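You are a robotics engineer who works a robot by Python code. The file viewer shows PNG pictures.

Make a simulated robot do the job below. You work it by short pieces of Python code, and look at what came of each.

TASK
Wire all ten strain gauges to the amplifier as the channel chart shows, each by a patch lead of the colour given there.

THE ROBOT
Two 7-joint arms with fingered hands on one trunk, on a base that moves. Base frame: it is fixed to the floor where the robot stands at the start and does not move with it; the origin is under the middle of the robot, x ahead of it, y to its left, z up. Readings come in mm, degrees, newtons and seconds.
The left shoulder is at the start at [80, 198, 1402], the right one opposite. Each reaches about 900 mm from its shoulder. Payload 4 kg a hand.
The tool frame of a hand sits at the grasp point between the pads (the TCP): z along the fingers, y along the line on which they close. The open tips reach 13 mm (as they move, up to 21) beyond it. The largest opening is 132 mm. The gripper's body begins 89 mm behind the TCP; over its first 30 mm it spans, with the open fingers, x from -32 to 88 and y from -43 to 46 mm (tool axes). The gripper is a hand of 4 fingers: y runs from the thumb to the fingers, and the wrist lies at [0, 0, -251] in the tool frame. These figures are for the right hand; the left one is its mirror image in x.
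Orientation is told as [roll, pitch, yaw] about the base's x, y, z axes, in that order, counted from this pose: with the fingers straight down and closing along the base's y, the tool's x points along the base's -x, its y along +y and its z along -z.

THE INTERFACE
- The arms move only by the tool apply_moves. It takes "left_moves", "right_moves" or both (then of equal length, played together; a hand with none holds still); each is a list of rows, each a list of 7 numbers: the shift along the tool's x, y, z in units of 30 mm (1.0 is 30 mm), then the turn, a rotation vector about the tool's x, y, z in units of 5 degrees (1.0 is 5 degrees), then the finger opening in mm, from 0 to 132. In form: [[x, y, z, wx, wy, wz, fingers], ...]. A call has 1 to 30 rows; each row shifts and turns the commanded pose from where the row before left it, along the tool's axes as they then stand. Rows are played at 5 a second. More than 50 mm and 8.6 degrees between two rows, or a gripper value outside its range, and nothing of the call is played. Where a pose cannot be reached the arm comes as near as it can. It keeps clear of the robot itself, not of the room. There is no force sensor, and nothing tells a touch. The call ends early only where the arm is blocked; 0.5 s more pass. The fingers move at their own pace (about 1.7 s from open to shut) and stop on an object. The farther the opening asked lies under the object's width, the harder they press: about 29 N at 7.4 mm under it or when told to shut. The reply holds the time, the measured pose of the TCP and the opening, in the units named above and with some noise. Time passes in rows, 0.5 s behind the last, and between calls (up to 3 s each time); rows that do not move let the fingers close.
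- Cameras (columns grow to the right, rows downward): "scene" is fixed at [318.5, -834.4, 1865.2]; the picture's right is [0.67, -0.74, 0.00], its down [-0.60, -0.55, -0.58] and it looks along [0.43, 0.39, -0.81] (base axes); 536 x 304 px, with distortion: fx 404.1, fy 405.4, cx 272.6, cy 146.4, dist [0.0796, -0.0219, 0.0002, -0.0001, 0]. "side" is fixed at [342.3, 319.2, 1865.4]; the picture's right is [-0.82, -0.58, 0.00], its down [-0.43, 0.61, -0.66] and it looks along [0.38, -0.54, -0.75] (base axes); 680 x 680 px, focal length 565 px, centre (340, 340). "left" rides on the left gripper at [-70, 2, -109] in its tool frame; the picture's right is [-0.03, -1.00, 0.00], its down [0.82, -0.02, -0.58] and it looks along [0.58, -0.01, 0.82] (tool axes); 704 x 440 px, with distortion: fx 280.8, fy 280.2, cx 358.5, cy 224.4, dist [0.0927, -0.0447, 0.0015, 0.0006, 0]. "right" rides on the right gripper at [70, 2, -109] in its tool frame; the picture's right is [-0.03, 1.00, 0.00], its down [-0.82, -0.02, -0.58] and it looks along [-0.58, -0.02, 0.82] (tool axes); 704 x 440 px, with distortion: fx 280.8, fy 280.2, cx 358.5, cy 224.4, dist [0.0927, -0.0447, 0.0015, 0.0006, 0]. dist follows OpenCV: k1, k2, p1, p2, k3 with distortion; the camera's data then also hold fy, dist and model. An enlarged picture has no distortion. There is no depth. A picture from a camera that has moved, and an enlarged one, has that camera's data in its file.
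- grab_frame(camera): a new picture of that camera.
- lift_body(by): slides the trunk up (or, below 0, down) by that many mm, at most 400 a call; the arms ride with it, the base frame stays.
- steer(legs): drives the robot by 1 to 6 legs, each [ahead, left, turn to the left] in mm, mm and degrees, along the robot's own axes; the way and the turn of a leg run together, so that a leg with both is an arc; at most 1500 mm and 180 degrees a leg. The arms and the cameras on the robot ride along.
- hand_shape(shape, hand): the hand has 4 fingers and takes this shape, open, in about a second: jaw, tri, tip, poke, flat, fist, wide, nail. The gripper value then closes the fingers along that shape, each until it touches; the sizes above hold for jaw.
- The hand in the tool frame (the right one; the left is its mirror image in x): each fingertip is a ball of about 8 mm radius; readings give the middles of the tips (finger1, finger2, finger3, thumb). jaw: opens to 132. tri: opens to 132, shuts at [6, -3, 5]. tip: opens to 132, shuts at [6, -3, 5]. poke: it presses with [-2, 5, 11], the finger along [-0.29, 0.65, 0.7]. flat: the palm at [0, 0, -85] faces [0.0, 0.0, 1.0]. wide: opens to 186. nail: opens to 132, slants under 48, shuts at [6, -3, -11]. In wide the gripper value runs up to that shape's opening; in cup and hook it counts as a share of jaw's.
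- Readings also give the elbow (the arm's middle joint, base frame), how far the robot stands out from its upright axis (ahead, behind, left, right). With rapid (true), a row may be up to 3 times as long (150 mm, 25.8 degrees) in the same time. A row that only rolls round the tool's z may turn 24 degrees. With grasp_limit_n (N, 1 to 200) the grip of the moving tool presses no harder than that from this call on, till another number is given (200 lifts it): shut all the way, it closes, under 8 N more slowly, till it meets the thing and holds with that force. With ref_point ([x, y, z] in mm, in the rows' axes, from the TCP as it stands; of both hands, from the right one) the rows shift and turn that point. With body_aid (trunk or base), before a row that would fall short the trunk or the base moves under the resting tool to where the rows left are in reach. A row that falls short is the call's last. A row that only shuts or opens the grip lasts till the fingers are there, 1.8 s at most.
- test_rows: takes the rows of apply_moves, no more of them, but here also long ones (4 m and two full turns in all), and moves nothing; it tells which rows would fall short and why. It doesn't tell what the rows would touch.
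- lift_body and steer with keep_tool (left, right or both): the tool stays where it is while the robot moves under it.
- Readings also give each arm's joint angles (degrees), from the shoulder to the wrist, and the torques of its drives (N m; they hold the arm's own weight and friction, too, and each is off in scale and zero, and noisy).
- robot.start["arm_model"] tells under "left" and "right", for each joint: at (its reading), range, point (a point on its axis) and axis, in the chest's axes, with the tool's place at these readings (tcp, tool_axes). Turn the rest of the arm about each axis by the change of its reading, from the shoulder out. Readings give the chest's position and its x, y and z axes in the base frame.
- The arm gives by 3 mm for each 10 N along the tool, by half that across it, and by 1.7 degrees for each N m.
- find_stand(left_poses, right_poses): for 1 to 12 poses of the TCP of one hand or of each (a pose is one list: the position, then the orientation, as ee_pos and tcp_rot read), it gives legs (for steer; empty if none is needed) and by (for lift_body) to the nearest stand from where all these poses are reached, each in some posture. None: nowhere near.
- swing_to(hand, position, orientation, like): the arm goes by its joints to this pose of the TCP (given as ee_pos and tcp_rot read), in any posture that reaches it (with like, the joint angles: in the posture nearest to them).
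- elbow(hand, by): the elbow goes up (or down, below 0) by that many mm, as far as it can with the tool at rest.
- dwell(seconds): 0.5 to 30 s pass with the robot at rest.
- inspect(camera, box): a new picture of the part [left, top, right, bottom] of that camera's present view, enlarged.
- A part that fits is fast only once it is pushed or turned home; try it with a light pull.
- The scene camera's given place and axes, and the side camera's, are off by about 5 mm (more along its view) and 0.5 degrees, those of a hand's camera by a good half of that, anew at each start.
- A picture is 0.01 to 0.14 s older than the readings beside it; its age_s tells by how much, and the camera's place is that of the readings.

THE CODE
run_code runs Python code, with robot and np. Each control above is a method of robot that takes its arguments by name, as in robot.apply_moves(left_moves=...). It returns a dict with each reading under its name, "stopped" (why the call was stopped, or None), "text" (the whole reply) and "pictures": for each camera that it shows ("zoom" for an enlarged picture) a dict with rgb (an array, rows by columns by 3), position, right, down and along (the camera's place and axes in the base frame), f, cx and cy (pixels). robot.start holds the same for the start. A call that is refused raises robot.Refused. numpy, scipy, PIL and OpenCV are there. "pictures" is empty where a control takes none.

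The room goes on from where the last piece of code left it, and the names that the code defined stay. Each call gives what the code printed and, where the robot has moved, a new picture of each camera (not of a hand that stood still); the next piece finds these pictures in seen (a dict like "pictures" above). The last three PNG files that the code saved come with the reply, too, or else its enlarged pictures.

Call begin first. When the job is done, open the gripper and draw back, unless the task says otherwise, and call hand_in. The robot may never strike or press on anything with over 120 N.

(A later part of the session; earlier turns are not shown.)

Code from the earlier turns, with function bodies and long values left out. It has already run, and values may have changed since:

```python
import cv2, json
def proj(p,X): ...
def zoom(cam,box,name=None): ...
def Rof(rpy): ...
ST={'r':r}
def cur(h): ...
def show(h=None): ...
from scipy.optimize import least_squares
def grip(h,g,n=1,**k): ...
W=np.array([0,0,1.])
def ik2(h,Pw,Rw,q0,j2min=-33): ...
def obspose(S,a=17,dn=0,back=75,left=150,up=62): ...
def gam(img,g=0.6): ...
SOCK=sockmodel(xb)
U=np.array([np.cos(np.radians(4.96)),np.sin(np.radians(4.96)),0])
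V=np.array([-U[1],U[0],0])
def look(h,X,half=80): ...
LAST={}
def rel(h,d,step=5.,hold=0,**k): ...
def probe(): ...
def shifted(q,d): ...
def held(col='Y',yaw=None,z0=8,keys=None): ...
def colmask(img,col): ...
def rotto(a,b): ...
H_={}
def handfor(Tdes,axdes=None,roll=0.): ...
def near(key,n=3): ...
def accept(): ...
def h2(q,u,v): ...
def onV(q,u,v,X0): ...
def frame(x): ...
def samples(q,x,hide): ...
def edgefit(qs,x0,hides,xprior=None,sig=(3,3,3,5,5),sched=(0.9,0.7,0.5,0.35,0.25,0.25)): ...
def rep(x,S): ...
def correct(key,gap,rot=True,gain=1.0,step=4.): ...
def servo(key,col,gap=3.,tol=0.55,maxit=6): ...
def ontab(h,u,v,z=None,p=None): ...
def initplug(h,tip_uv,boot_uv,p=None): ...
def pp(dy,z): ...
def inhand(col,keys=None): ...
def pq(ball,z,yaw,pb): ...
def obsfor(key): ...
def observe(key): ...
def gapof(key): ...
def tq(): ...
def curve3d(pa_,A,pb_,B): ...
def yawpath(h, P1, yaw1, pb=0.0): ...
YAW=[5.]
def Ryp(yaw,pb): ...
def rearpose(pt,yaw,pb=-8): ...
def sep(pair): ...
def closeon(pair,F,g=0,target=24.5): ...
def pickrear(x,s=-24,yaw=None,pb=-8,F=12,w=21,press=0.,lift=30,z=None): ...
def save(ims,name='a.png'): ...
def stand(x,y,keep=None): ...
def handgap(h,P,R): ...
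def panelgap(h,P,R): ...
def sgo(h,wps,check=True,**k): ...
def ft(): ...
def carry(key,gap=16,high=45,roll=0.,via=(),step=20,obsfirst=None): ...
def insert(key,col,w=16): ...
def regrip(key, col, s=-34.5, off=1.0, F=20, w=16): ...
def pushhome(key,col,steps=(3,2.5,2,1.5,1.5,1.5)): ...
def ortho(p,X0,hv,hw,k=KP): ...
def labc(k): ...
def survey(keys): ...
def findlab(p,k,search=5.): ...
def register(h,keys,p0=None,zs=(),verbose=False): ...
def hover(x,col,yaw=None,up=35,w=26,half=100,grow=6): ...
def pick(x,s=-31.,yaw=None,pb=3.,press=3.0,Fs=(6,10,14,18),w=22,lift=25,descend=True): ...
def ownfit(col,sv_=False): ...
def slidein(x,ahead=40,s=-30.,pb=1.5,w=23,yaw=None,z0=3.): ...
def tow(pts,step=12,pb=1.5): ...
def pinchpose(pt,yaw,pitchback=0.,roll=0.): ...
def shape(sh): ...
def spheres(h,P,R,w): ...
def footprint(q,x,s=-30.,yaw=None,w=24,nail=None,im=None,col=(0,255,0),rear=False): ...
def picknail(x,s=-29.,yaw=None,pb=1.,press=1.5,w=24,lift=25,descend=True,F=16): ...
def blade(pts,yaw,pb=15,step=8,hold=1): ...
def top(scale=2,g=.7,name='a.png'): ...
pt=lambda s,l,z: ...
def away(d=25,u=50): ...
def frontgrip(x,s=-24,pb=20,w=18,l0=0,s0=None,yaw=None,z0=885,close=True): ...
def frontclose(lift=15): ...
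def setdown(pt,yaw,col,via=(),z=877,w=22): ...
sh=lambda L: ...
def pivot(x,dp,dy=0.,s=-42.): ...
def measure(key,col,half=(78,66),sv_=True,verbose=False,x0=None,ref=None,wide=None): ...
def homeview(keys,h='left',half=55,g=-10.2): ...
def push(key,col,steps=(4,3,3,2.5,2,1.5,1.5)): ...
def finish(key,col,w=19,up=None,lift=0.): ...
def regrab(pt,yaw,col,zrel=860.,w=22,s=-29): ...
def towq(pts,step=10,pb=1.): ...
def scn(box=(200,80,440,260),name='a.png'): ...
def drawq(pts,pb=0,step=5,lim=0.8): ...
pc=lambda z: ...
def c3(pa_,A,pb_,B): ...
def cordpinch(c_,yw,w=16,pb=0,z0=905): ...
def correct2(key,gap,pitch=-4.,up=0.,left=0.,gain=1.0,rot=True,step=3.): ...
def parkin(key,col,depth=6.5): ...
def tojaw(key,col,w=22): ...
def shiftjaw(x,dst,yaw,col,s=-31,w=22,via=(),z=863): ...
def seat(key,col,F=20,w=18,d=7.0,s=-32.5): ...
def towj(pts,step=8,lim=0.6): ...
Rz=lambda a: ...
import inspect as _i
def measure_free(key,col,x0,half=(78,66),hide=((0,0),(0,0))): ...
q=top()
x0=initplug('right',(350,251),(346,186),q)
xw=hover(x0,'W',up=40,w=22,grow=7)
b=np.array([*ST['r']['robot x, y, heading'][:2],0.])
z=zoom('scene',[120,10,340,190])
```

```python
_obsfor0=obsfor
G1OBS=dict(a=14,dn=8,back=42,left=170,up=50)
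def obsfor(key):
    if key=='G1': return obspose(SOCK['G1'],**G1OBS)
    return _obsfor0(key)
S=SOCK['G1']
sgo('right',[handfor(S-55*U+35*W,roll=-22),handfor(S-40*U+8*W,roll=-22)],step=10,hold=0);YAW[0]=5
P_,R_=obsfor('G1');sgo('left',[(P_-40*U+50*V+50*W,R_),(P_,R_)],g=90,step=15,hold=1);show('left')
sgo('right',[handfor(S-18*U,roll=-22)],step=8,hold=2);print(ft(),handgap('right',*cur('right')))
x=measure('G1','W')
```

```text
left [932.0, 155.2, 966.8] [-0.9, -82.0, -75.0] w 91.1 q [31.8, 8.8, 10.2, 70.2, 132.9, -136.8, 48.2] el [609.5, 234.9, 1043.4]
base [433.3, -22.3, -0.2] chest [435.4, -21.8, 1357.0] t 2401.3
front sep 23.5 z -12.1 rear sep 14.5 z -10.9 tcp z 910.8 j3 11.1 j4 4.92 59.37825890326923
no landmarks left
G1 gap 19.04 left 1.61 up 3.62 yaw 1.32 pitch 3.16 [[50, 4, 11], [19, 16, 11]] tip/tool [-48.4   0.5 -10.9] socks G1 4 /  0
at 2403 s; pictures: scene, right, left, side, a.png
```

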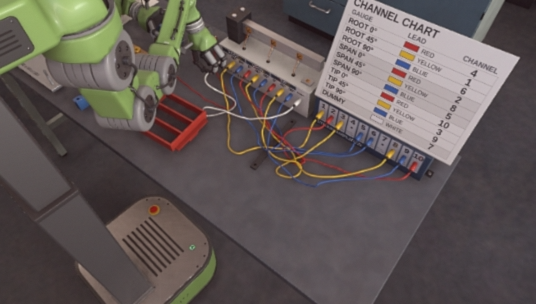

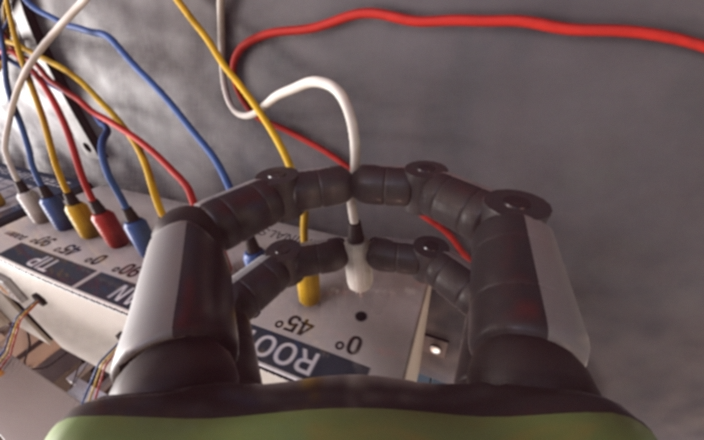

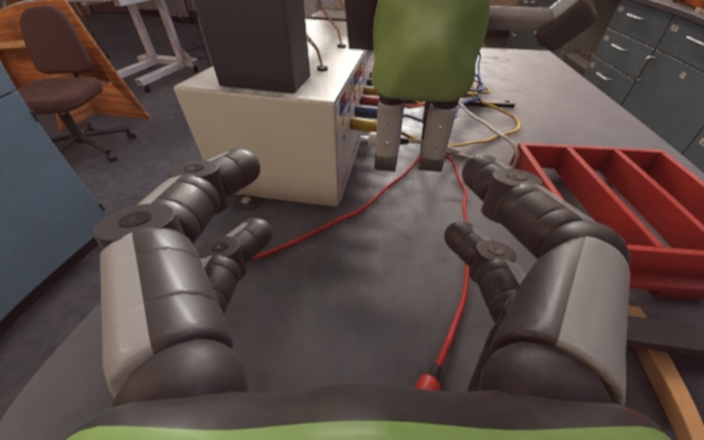

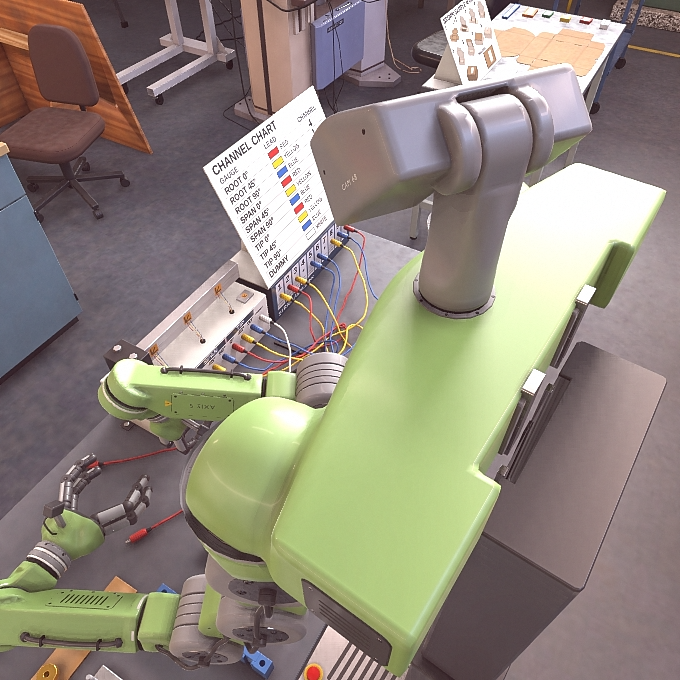

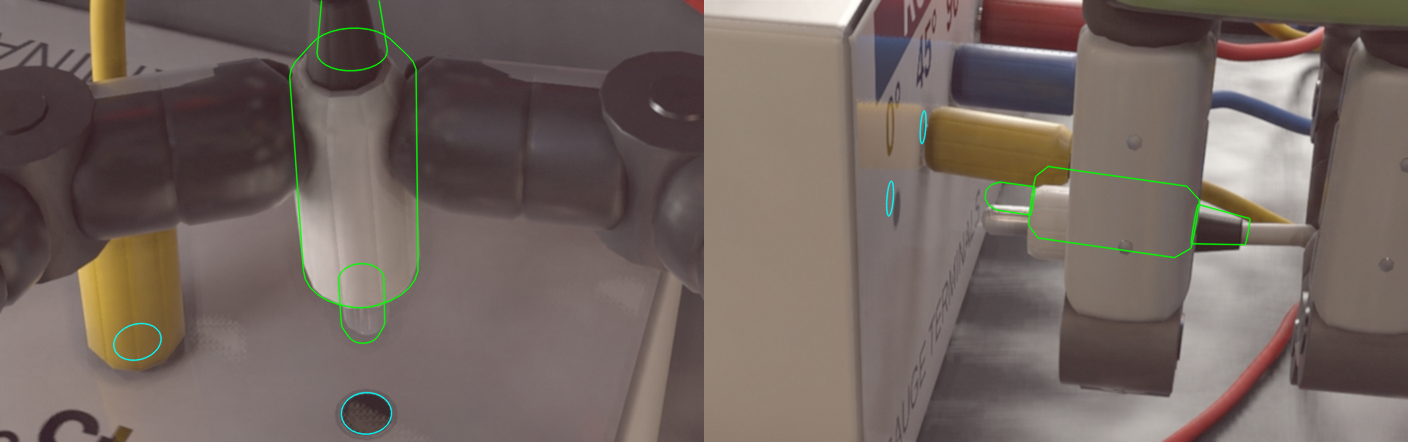

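```python
G1OBS.update(a=20,back=72,left=160,up=52)
observe('G1')
x=measure('G1','W',verbose=True)
```

```text
left [905.1, 140.4, 972.1] [2.2, -82.1, -72.2] w 91.1 q [33.2, -2.6, 12.7, 82.3, 129.5, -130.1, 47.2] el [559.4, 207.4, 1031.9]
base [433.3, -22.3, -0.2] chest [435.6, -21.6, 1357.0] t 2404.0
left reg [-1.16  2.47  2.44] ['G1', 'G1z', 'g1z', 'g2z'] 1.9
right reg [ 0.25 -0.79  2.14] ['G1', 'g1', 'g2', 'G1z'] 1.4
G1 gap 17.31 left 0.64 up 0.07 yaw 0.33 pitch -1.43 [[51, 10, 16], [12, 10, 33]] tip/tool [-50.9   0.8  -7.4] socks G1 4 / G1g1g2 4
at 2404 s; pictures: scene, left, side, a.png
```

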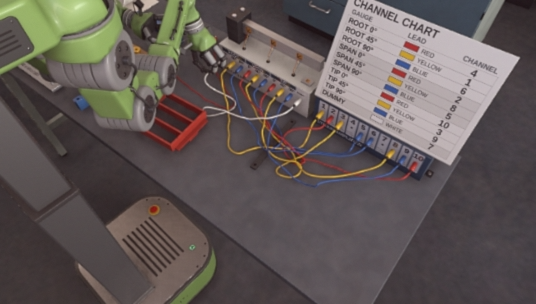

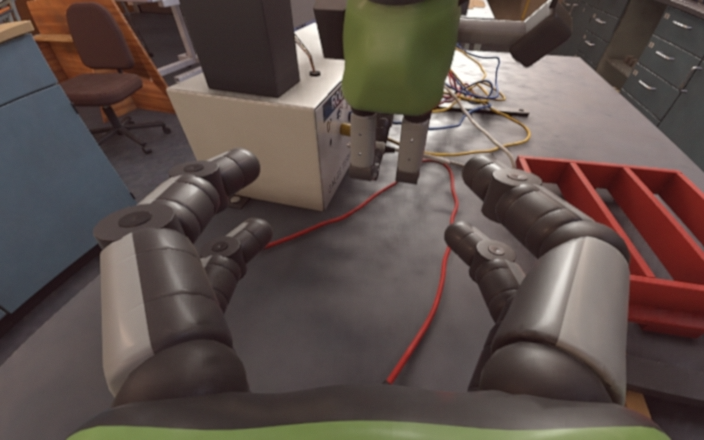

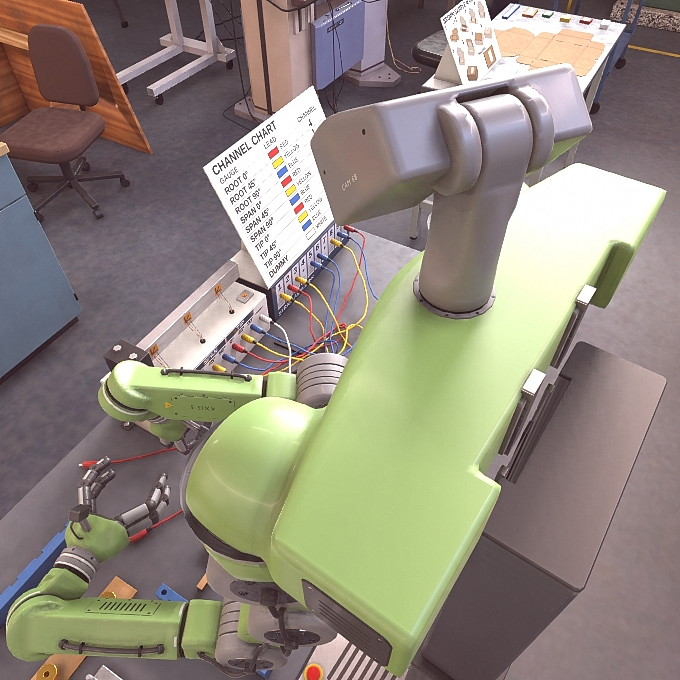

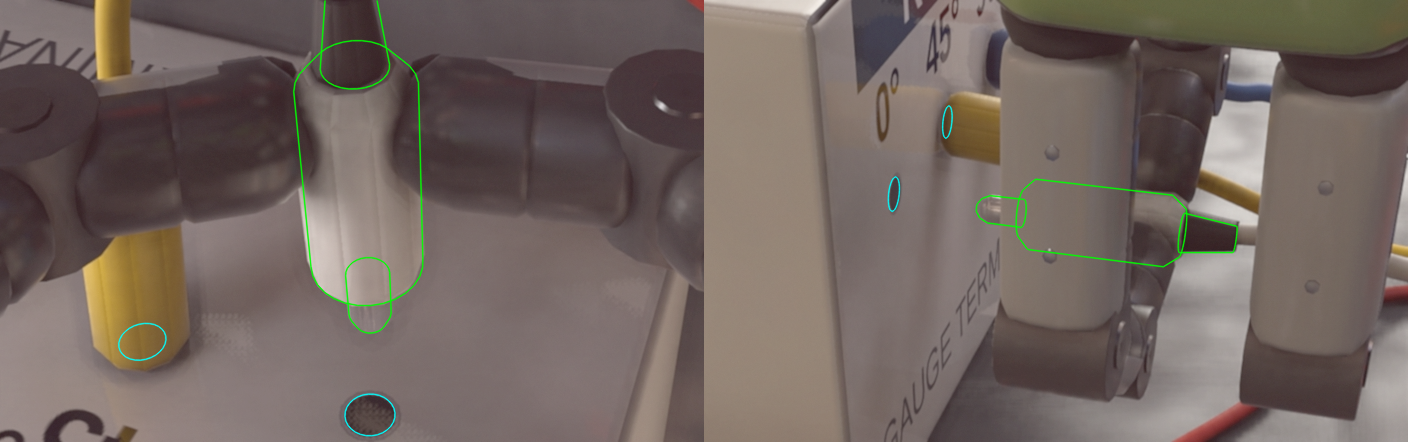

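```python
accept()
G1OBS.update(a=18,back=60,left=160,up=52);observe('G1')
x=measure('G1','W',verbose=True);accept()
print(servo('G1','W'))
```

```text
left [914.3, 142.1, 970.0] [0.0, -81.9, -72.2] w 91.1 q [32.4, 1.2, 12.2, 78.3, 130.2, -132.0, 47.8] el [577.7, 217.5, 1034.3]
base [433.3, -22.3, -0.2] chest [435.1, -22.1, 1357.1] t 2405.0
left reg [0.87 2.88 1.59] ['G1'] 0.1
right reg [0.53 0.33 0.34] ['G1', 'g1', 'g2', 'G1z'] 1.3
G1 gap 18.45 left 0.97 up 0.81 yaw 1.76 pitch -1.03 [[48, 15, 17], [15, 22, 33]] tip/tool [-50.2   1.2  -7.9] socks G1 4 /  1
no landmarks left
G1 gap 7.32 left 0.27 up 2.45 yaw 2.84 pitch 5.63 [[55, 12, 28], [6, 9, 19]] tip/tool [-49.1   1.2 -10.8] socks G1 4 /  0
no landmarks left
G1 gap 7.81 left 0.79 up 1.17 yaw 1.89 pitch 3.05 [[55, 11, 23], [10, 0, 11]] tip/tool [-48.6   1.2 -12. ] socks G1 4 /  0
no landmarks left
G1 gap 5.85 left 0.73 up -0.84 yaw -0.34 pitch -0.52 [[52, 13, 28], [8, 0, 4]] tip/tool [-49.4   1.2 -11.2] socks  3 /  0
no landmarks left
G1 gap 0.87 left 2.11 up 3.10 yaw 2.54 pitch 5.96 [[56, 16, 31], [7, 0, 3]] tip/tool [-50.1   1.4 -15.8] socks G1 4 /  0
no landmarks left
G1 gap 3.19 left 0.01 up 1.00 yaw -1.79 pitch -3.00 [[51, 6, 31], [15, 2, 3]] tip/tool [-49.    1.3 -16. ] socks  3 /  0
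no landmarks left
G1 gap 2.32 left -0.88 up 0.02 yaw 1.13 pitch 2.63 [[57, 9, 29], [4, 0, 4]] tip/tool [-50.3   1.3 -15.4] socks  3 /  0
False
at 2412 s; pictures: scene, right, left, side, a.png
```

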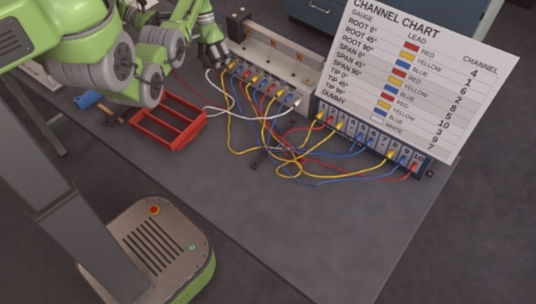

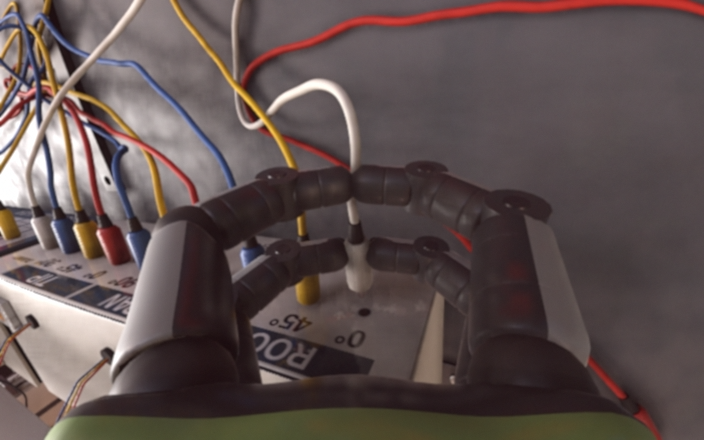

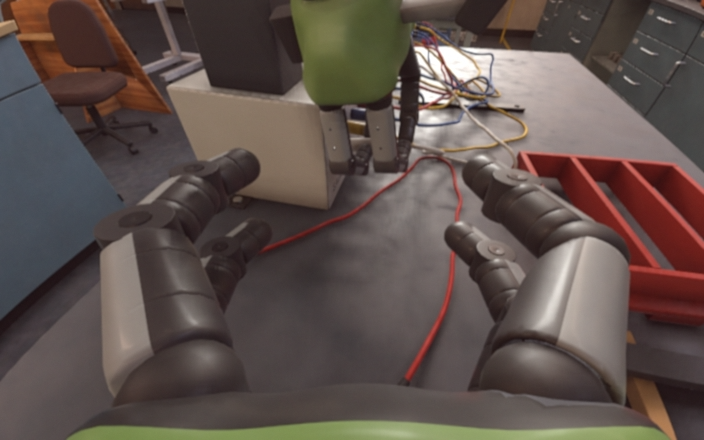

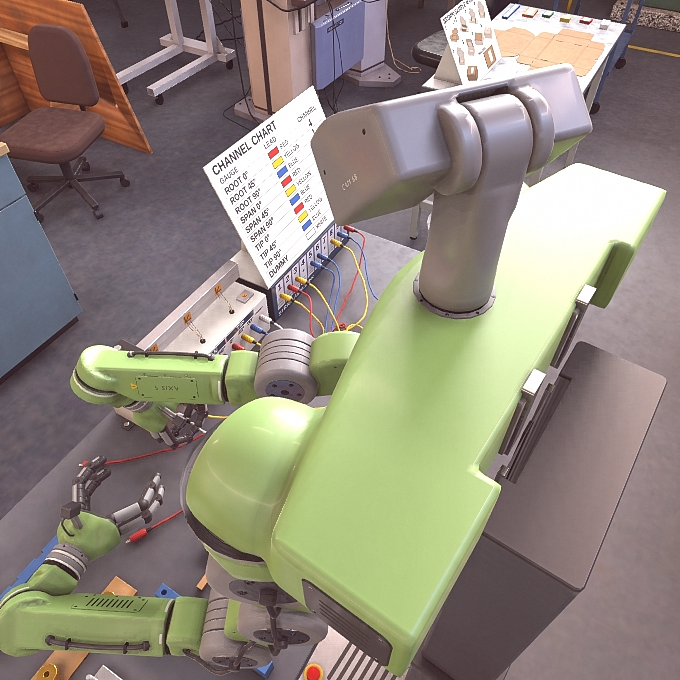

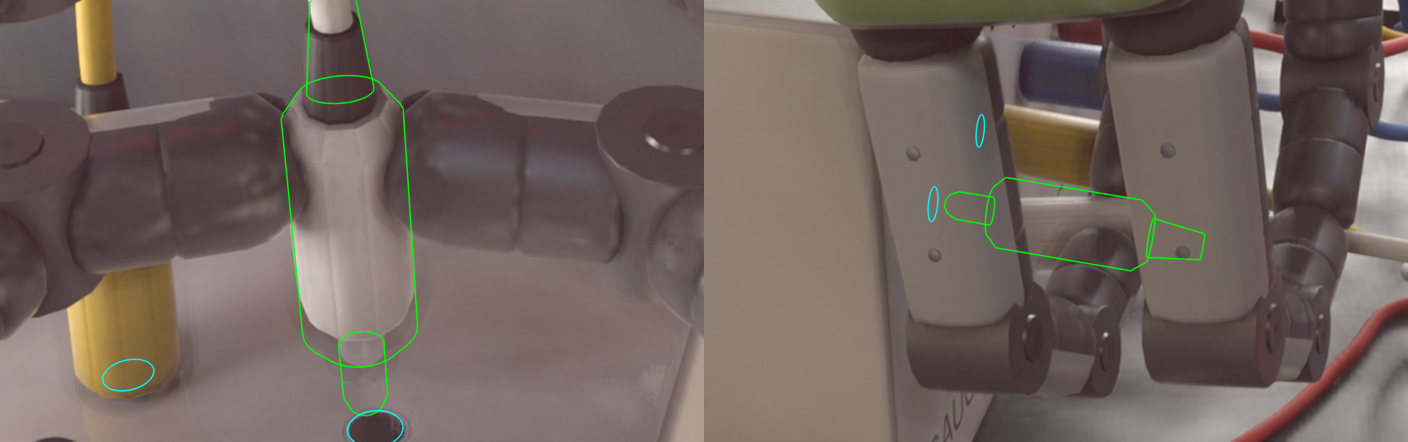

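```python
show('right');print(panelgap('right',*cur('right')))
H_['tip']=np.array([-50.5,0.9,-7.6]);H_['ax']=Rof([0,1,0]).T@np.array([1.,0,0])
rel('right',-10*U,step=5,hold=0)
sgo('right',[handfor(S-18*U,roll=-22)],step=5,astep=3,hold=2);print(ft())
G1OBS.update(a=20,back=72,left=160,up=52);observe('G1')
for i in range(2): x=measure('G1','W',verbose=True);print(LAST['ax'])
im0=LAST['ims']
G1OBS.update(a=10,back=28,left=165,up=45,dn=6);observe('G1')
p0,zl=look('left',S-15*U,45);print(proj(zl,S),proj(zl,SOCK['G2']))
save([im0[1],gam(zl['rgb'],.7)])
```

```text
right [934.8, -16.5, 914.4] [-23.1, 11.3, -2.7] w 1.2 q [-32.6, 29.9, 35.2, 25.7, 106.3, 147.7, 60.2] el [724.0, -84.7, 1175.4]
base [433.3, -22.3, -0.2] chest [435.8, -21.7, 1357.0] t 2411.8
5.368627958920271
front sep 23.5 z -12.1 rear sep 14.5 z -10.9 tcp z 913.1 j3 10.93 j4 4.87
left [904.4, 142.9, 970.9] [-0.7, -82.1, -69.5] w 91.1 q [33.6, -2.4, 12.8, 81.7, 129.7, -130.5, 47.6] el [563.1, 207.9, 1033.1]
base [433.3, -22.3, -0.2] chest [435.2, -22.0, 1357.0] t 2415.1
left reg [0.25 2.8  2.9 ] ['G1', 'G1z', 'g1z', 'g2z'] 1.8
right reg [0.23 0.08 0.02] ['G1', 'g1', 'g2'] 0.8
G1 gap 18.13 left -0.89 up -0.02 yaw 0.23 pitch -1.77 [[52, 10, 14], [8, 16, 33]] tip/tool [-50.9   0.8  -7.2] socks  3 / G1g1g2 4
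[-1.    0.02  0.01]
left reg [0.24 2.82 2.91] ['G1', 'G1z', 'g1z', 'g2z'] 1.8
right reg [0.25 0.08 0.01] ['G1', 'g1', 'g2'] 0.8
G1 gap 18.12 left -0.84 up 0.01 yaw 0.45 pitch -1.61 [[50, 10, 13], [10, 15, 34]] tip/tool [-50.9   0.8  -7.3] socks  3 / G1g1g2 4
[-1.    0.02  0.  ]
left [945.9, 149.6, 963.5] [-0.1, -83.9, -79.7] w 91.1 q [29.7, 15.7, 8.1, 60.7, 135.1, -139.4, 45.4] el [638.2, 245.8, 1057.1]
base [433.3, -22.3, -0.2] chest [433.1, -22.6, 1357.7] t 2416.3
[[238.72 211.32]] [[271.85 106.01]]
at 2416 s; pictures: scene, right, left, side, a.png
```

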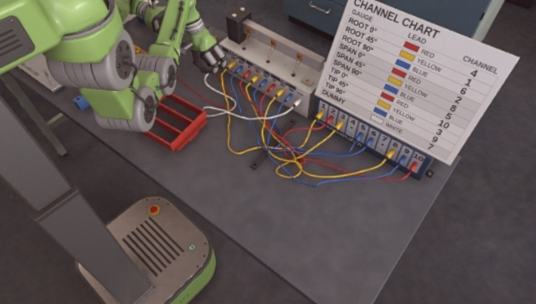

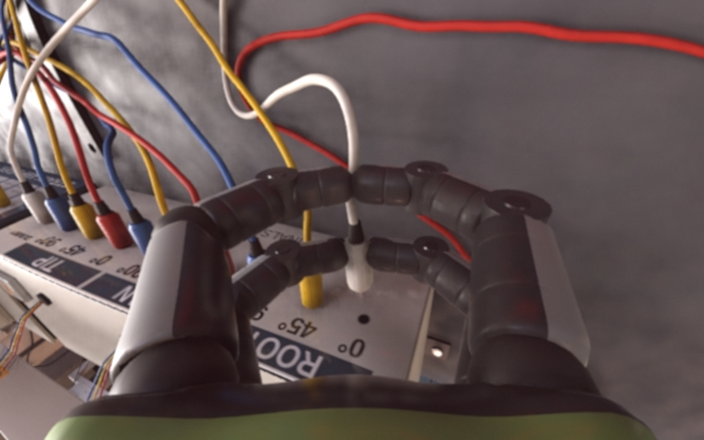

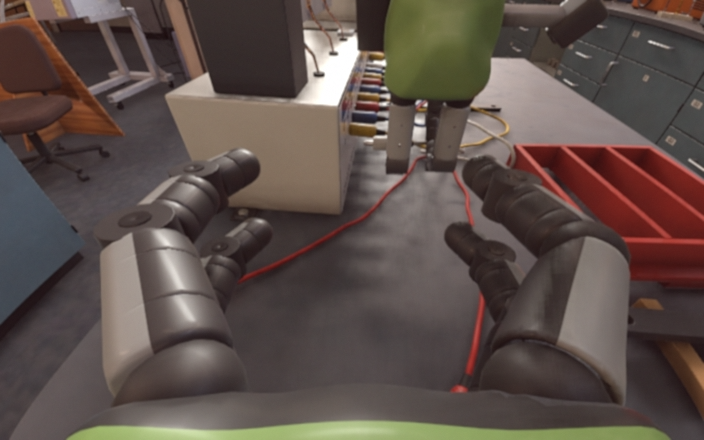

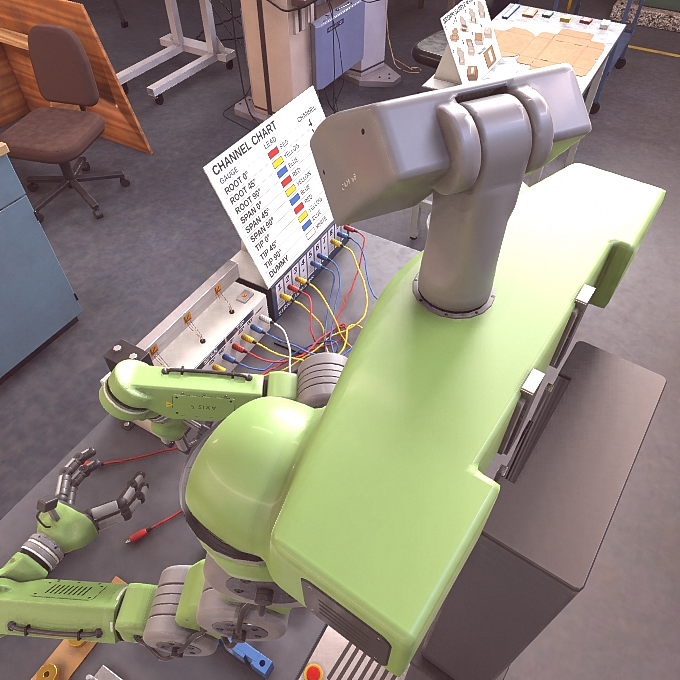

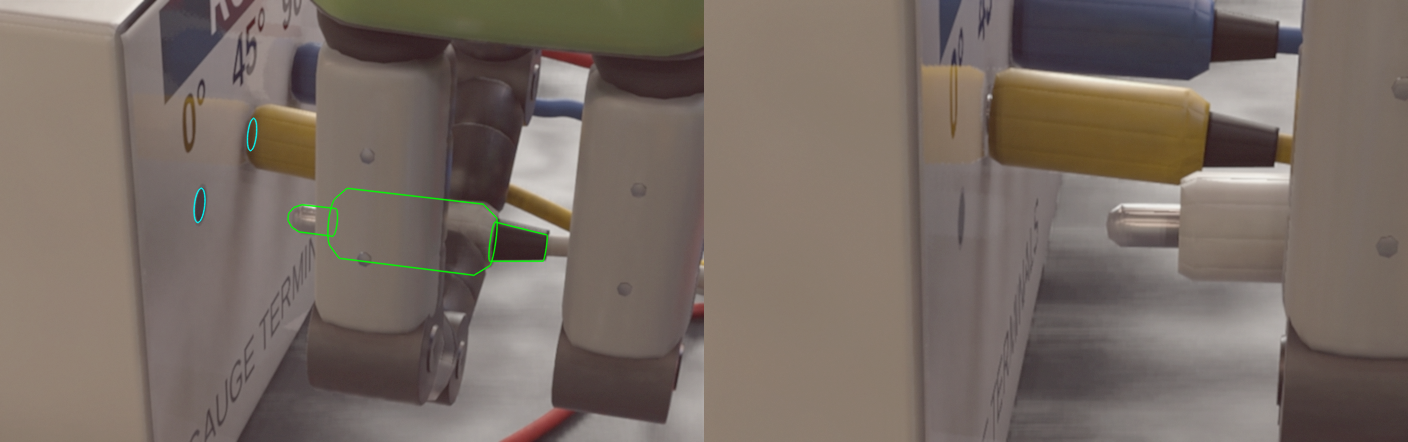

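```python
def darkc(z,uv,hw=(10,34)):
    g=cv2.GaussianBlur(z['rgb'].astype(np.float32).sum(2),(0,0),1);u,v=int(uv[0]),int(uv[1])
    w=g[v-hw[1]:v+hw[1]+1,u-hw[0]:u+hw[0]+1];bg=np.median(w);m=np.clip(bg-w-0.35*(bg-w.min()),0,None)
    yy,xx=np.mgrid[-hw[1]:hw[1]+1,-hw[0]:hw[0]+1];return np.array([u+(xx*m).sum()/m.sum(),v+(yy*m).sum()/m.sum()])
uv=darkc(zl,(257,221));print(uv)
s_=least_squares(lambda d:np.r_[proj(zl,S-d)[0]-uv,(d@V-2.7)*3],np.zeros(3));print(s_.x)
FIXL=[s_.x.copy()]
_register0=register
def register(h,keys,p0=None,zs=(),verbose=False):
    if h=='left' and FIXL[0] is not None: return FIXL[0].copy(),[]
    return _register0(h,keys,p0,zs,verbose)
accept();x=measure('G1','W');print(LAST['ax'])
```

```text
[256.69 221.05]
[1.71 2.86 2.45]
G1 gap 19.33 left -0.62 up 0.63 yaw 1.34 pitch -1.62 [[45, 12, 15], [21, 25, 9]] tip/tool [-50.5   1.1  -7.6] socks G1 4 /  0
[-1.    0.03 -0.  ]
at 2416 s; pictures: a.png
```

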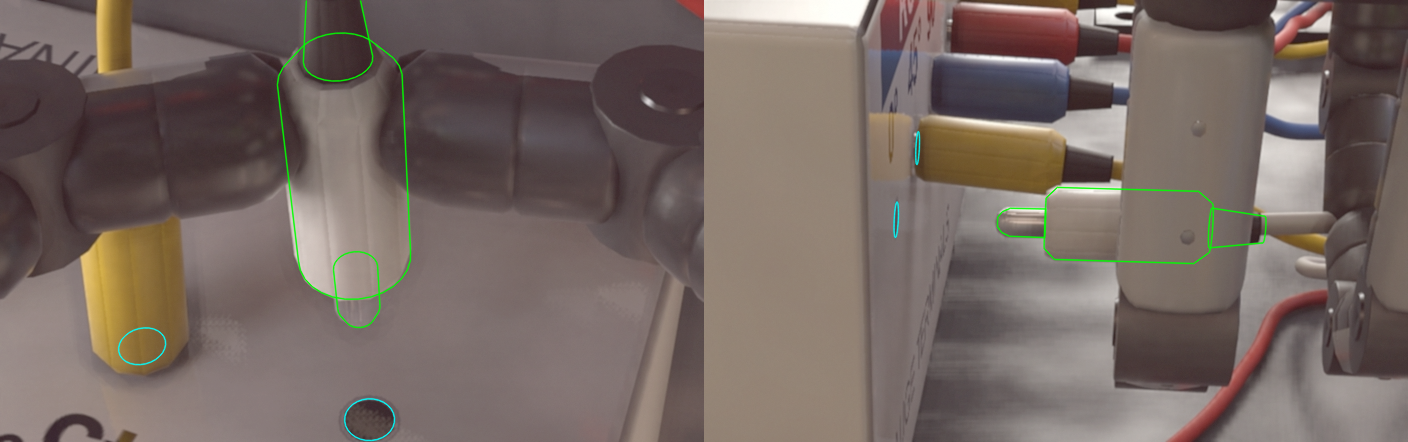

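```python
HIDE=[None]
src=_i.getsource(measure).replace("hs=[(-38,-24,hid),(-37,-13,hid)]","hs=[(-38,-24,hid),(*(HIDE[0] or (-37,-13)),hid)]");exec(src)
HIDE[0]=(-47,-23)
accept();correct('G1',9);x=measure('G1','W');accept()
correct('G1',3,rot=False);x=measure('G1','W')
```

```text
G1 gap 7.22 left 1.05 up -1.48 yaw 0.17 pitch 0.36 [[57, 14, 24], [36, 17, 15]] tip/tool [-51.4   1.1  -6.8] socks G1 4 /  0
G1 gap 3.61 left -0.44 up 0.32 yaw 0.65 pitch 0.41 [[43, 13, 25], [40, 17, 13]] tip/tool [-50.8   1.3  -7.1] socks  3 /  0
at 2418 s; pictures: scene, right, side, a.png
```

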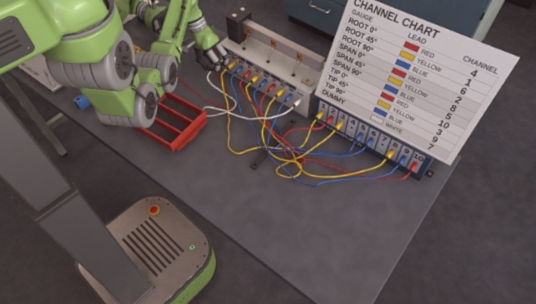

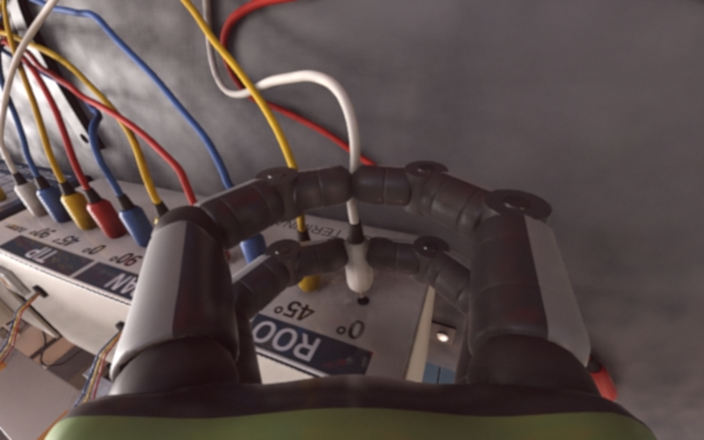

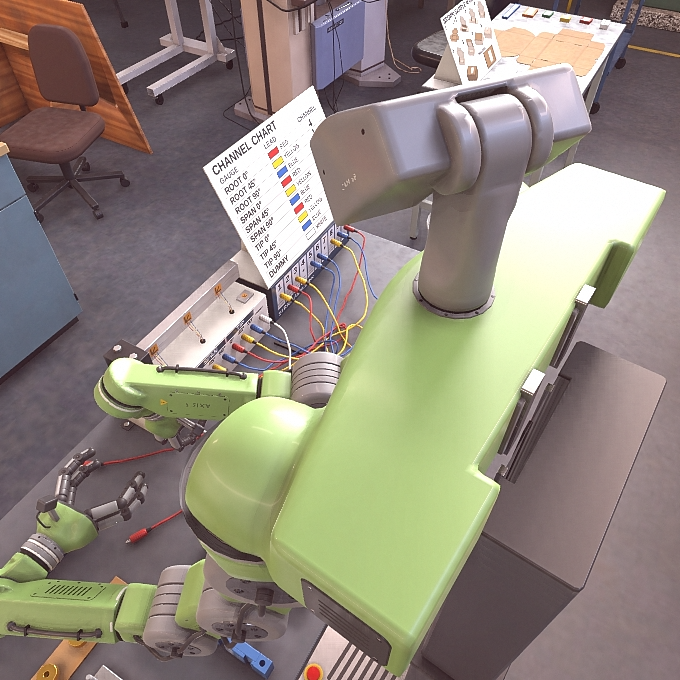

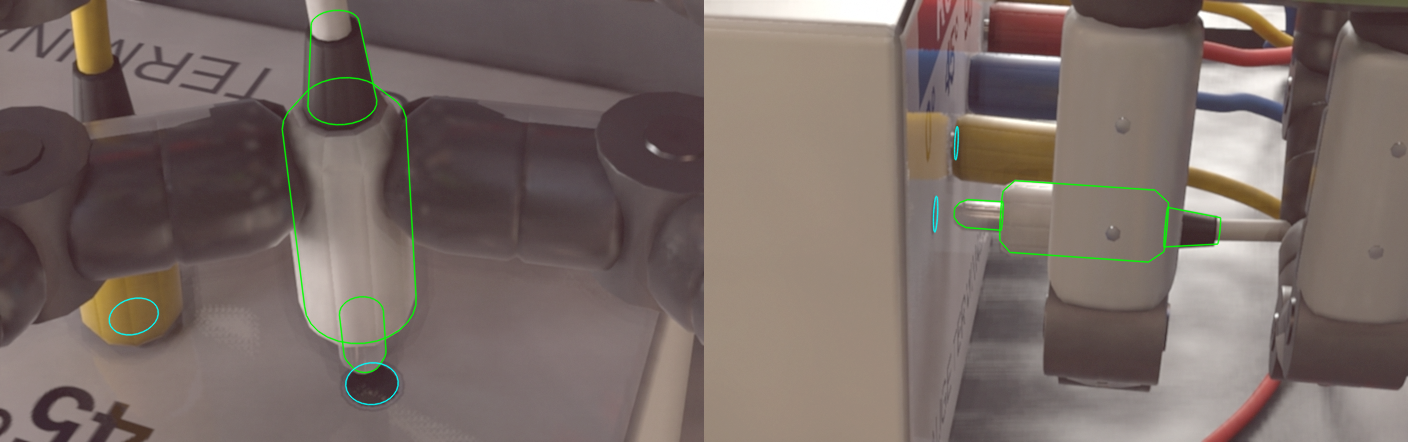

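```python
accept();P,R=cur('right');rel('right',0.8*R[:,1]+0.6*U,step=2,hold=2);x=measure('G1','W');print(ft())
```

```text
G1 gap 3.07 left 0.08 up -0.51 yaw 0.68 pitch 0.52 [[44, 12, 25], [45, 15, 14]] tip/tool [-50.7   1.3  -7. ] socks  3 /  0
front sep 23.5 z -12.1 rear sep 14.5 z -10.9 tcp z 910.8 j3 11.2 j4 4.8
at 2419 s; pictures: scene, side, a.png
```

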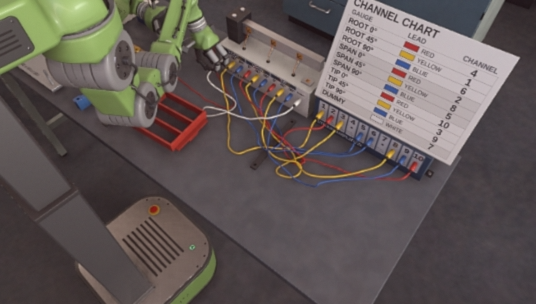

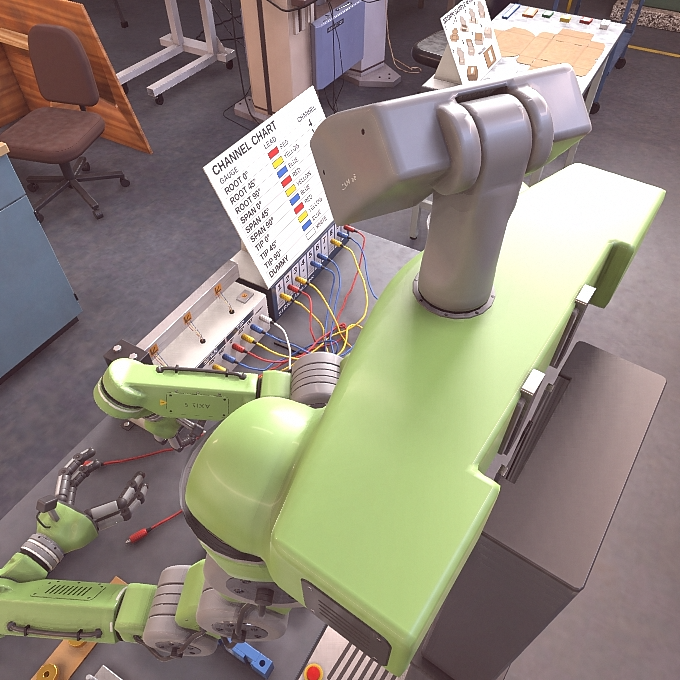

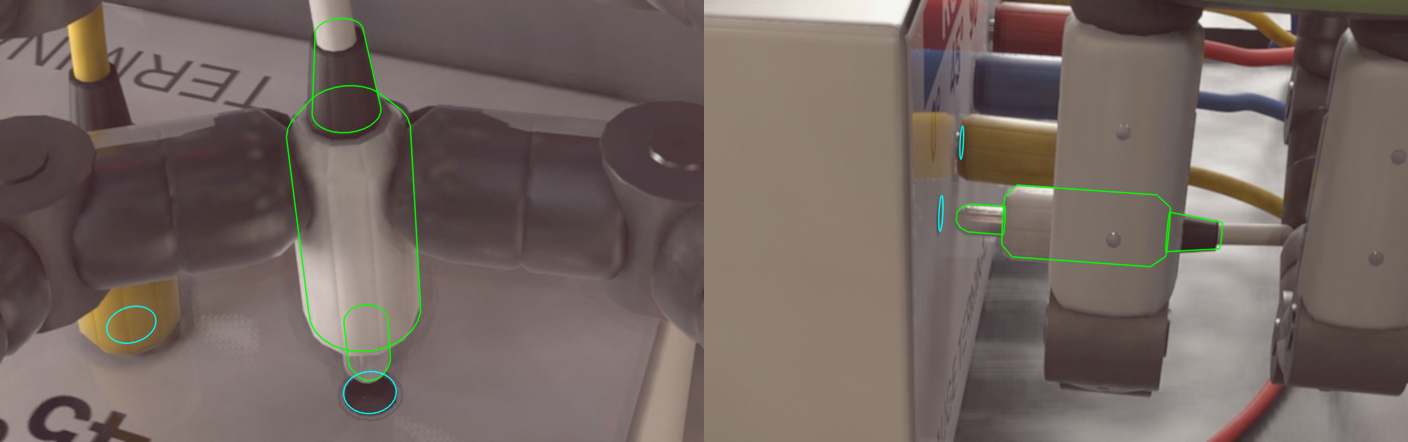

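```python
def parkpush(key,col,depth=6.0,first=np.zeros(3)):
    g0=gapof(key);tot=-g0;p0=LAST['x'][4]
    for i,d in enumerate((4,3,2.5,1.5,1.5,1.5)):
        d=d+(g0 if i==0 else 0)
        rel('right',d*U+(first if i==0 else 0),step=2,hold=1);tot+=d
        x=measure(key,col);LAST['over']=tot+gapof(key)
        print(f"    cmd {tot:.1f} j6 {tq()[5]:.2f} j5 {tq()[4]:.2f} sep {sep('front'):.1f}")
        if gapof(key)<-depth+0.7: return True
        if abs(x[4]-p0)>6 or LAST['over']>8: print('  abort');return False
    return False
rel('right',0.4*W,step=2,hold=1);x=measure('G1','W');accept()
print(parkpush('G1','W'))
```

```text
G1 gap 2.77 left 0.29 up -0.00 yaw 0.85 pitch 0.87 [[46, 11, 24], [44, 14, 23]] tip/tool [-50.7   1.3  -7.1] socks  2 /  0
G1 gap -4.18 left -0.29 up -0.39 yaw 1.54 pitch 1.44 [[59, 0, 19], [24, 11, 23]] tip/tool [-53.    0.9  -5.5] socks  1 /  0
    cmd 4.0 j6 -0.92 j5 -0.79 sep 23.5
G1 gap -3.42 left 0.15 up -0.34 yaw 0.35 pitch -0.69 [[40, 0, 27], [29, 10, 18]] tip/tool [-50.5   1.4  -5.8] socks  1 /  0
    cmd 7.0 j6 -1.65 j5 -1.36 sep 23.5
G1 gap -5.67 left 0.02 up 0.64 yaw -0.24 pitch 2.02 [[49, 0, 30], [29, 1, 31]] tip/tool [-50.1   0.4  -8.1] socks  1 /  0
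    cmd 9.5 j6 -2.42 j5 -1.49 sep 23.5
True
at 2422 s; pictures: scene, right, side, a.png
```

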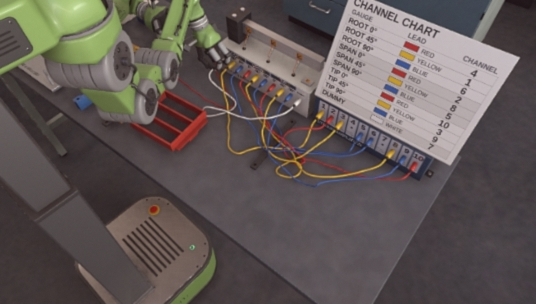

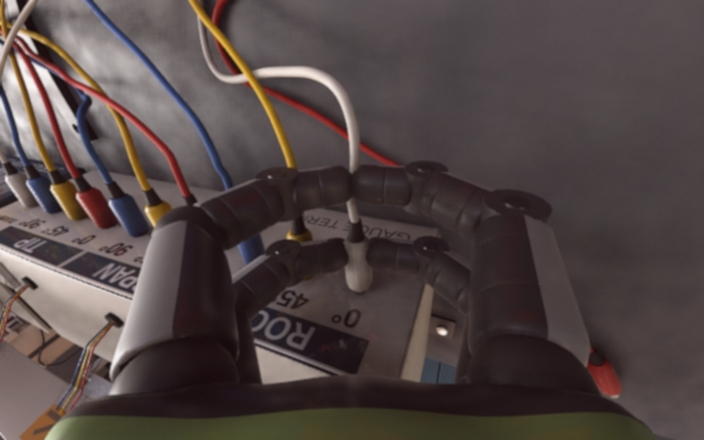

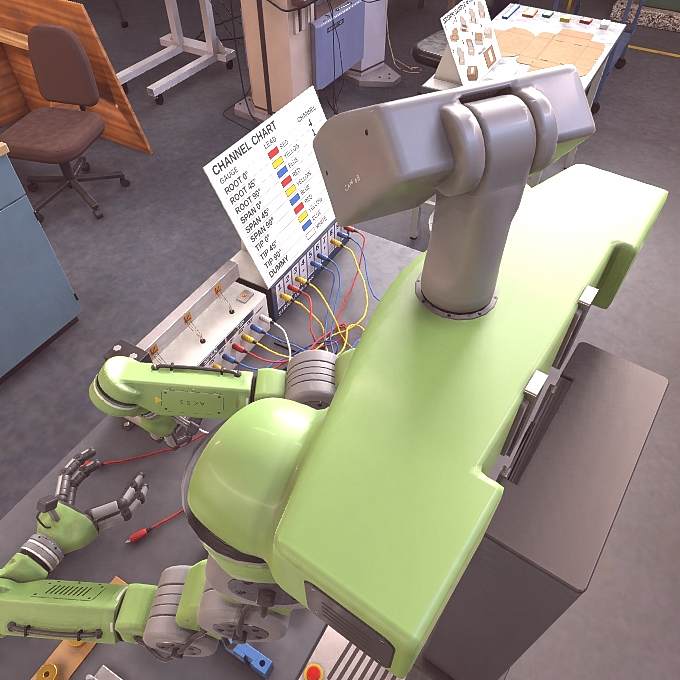

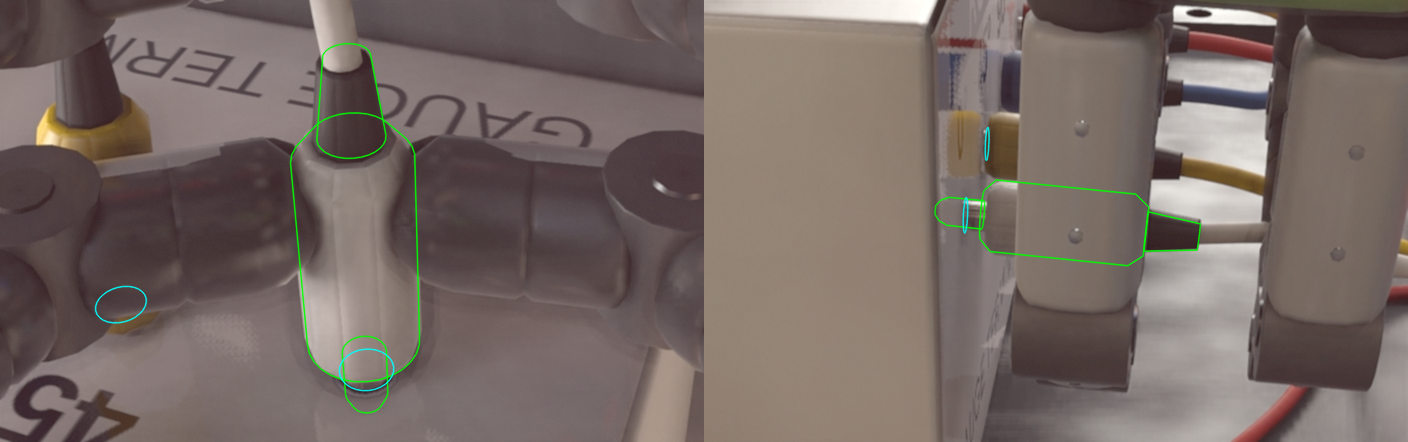

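```python
x=tojaw('G1','W')
```

```text
G1 gap -5.67 left -0.00 up 0.00 yaw 0.04 pitch 2.00 | gap -5.79 left 0.06 up 0.23 yaw -0.50 pitch -1.05 [[107, 0, 32], [72, 1, 16]]
at 2433 s; pictures: scene, right, side, a.png
```

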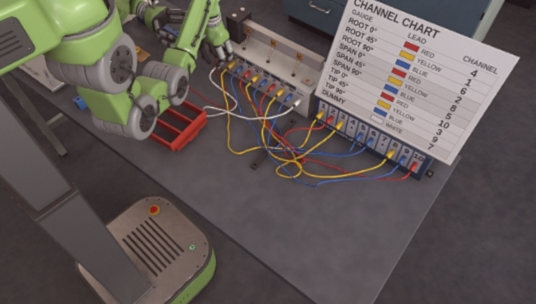

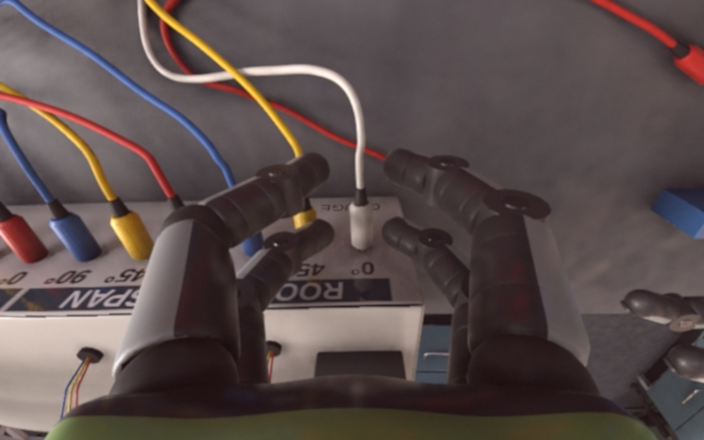

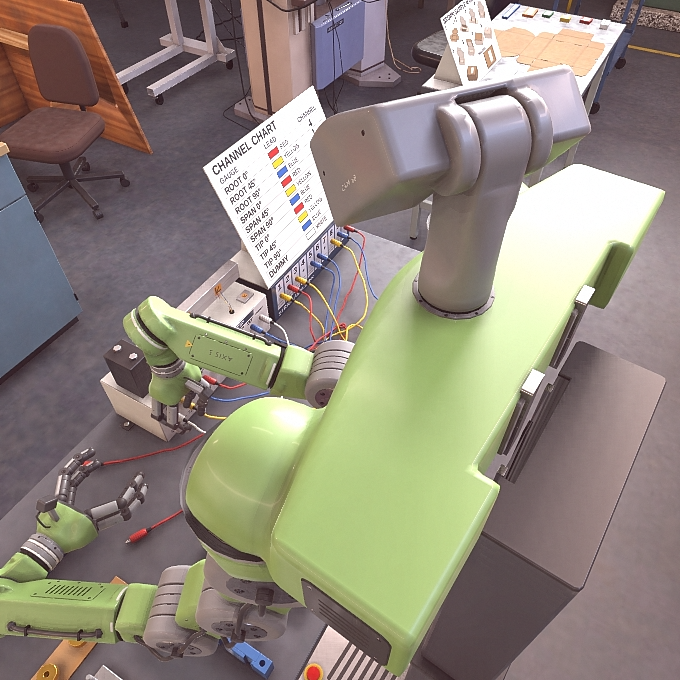

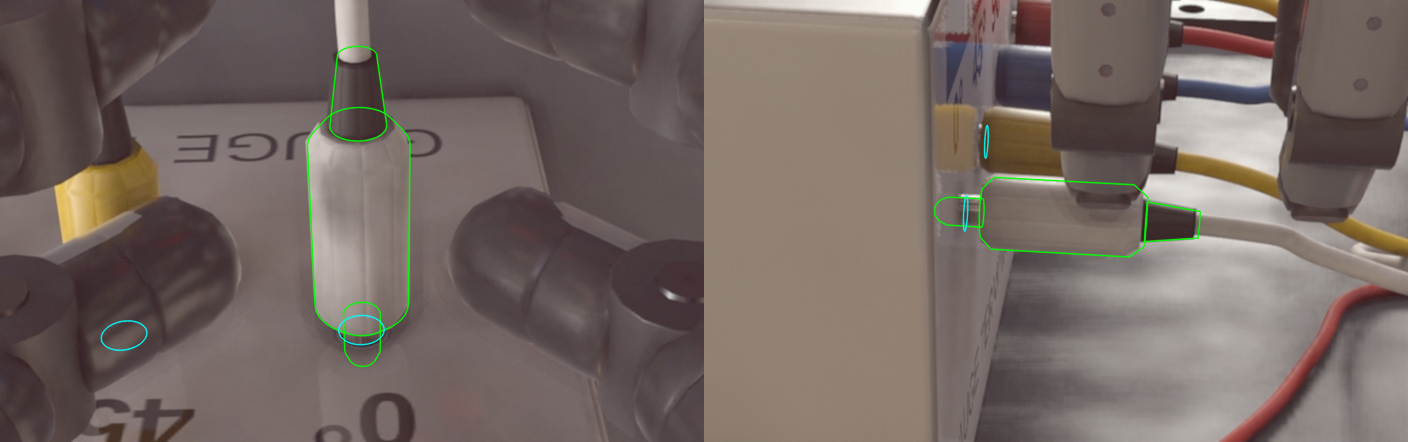

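```python
HIDE[0]=(-41,-21)
grip('right',19,2);regrip('G1','W',s=-32.5,F=20)
rel('right',-8*U,step=2,hold=1);print(tq(),ft());rel('right',-12*U,step=4,hold=2);x=measure('G1','W');accept();print(H_,ft())
```

```text
G1 gap -5.79 left 0.06 up 0.23 yaw -0.50 pitch -1.05 | gap -5.61 left 0.07 up 0.66 yaw -0.38 pitch -0.01 [[102, 0, 33], [24, 1, 24]]
  pinch in tool [-17.76  -0.5    7.06]
G1 gap -5.61 left 0.07 up 0.66 yaw -0.38 pitch -0.01 | gap -5.49 left 0.02 up 0.39 yaw -0.48 pitch -1.33 [[100, 0, 33], [28, 1, 29]]
  pinch in tool [-17.81   0.47   5.53]
   front sep 22.8 z 4.7 rear sep 10.8 z 6.2 tcp z 923.3 j3 11.57 j4 5.12
G1 gap -5.40 left 0.40 up -0.79 yaw -0.45 pitch -5.07 [[59, 0, 22], [38, 6, 21]] tip/tool [-49.8   0.9   6.7] socks  3 /  0
[0.2, 17.44, 11.32, 5.44, 0.05, 0.25, -0.12] front sep 22.8 z 4.7 rear sep 10.8 z 6.2 tcp z 923.8 j3 11.32 j4 5.44
G1 gap 15.49 left 1.24 up 2.15 yaw -1.56 pitch 1.08 [[65, 17, 29], [54, 16, 26]] tip/tool [-49.7   0.8   4.4] socks G1 6 /  0
{'tip': array([-49.69,   0.79,   4.41]), 'ax': array([-1.  , -0.03, -0.02])} front sep 22.8 z 4.7 rear sep 10.8 z 6.2 tcp z 925.6 j3 10.63 j4 4.96
at 2442 s; pictures: scene, right, side, a.png
```

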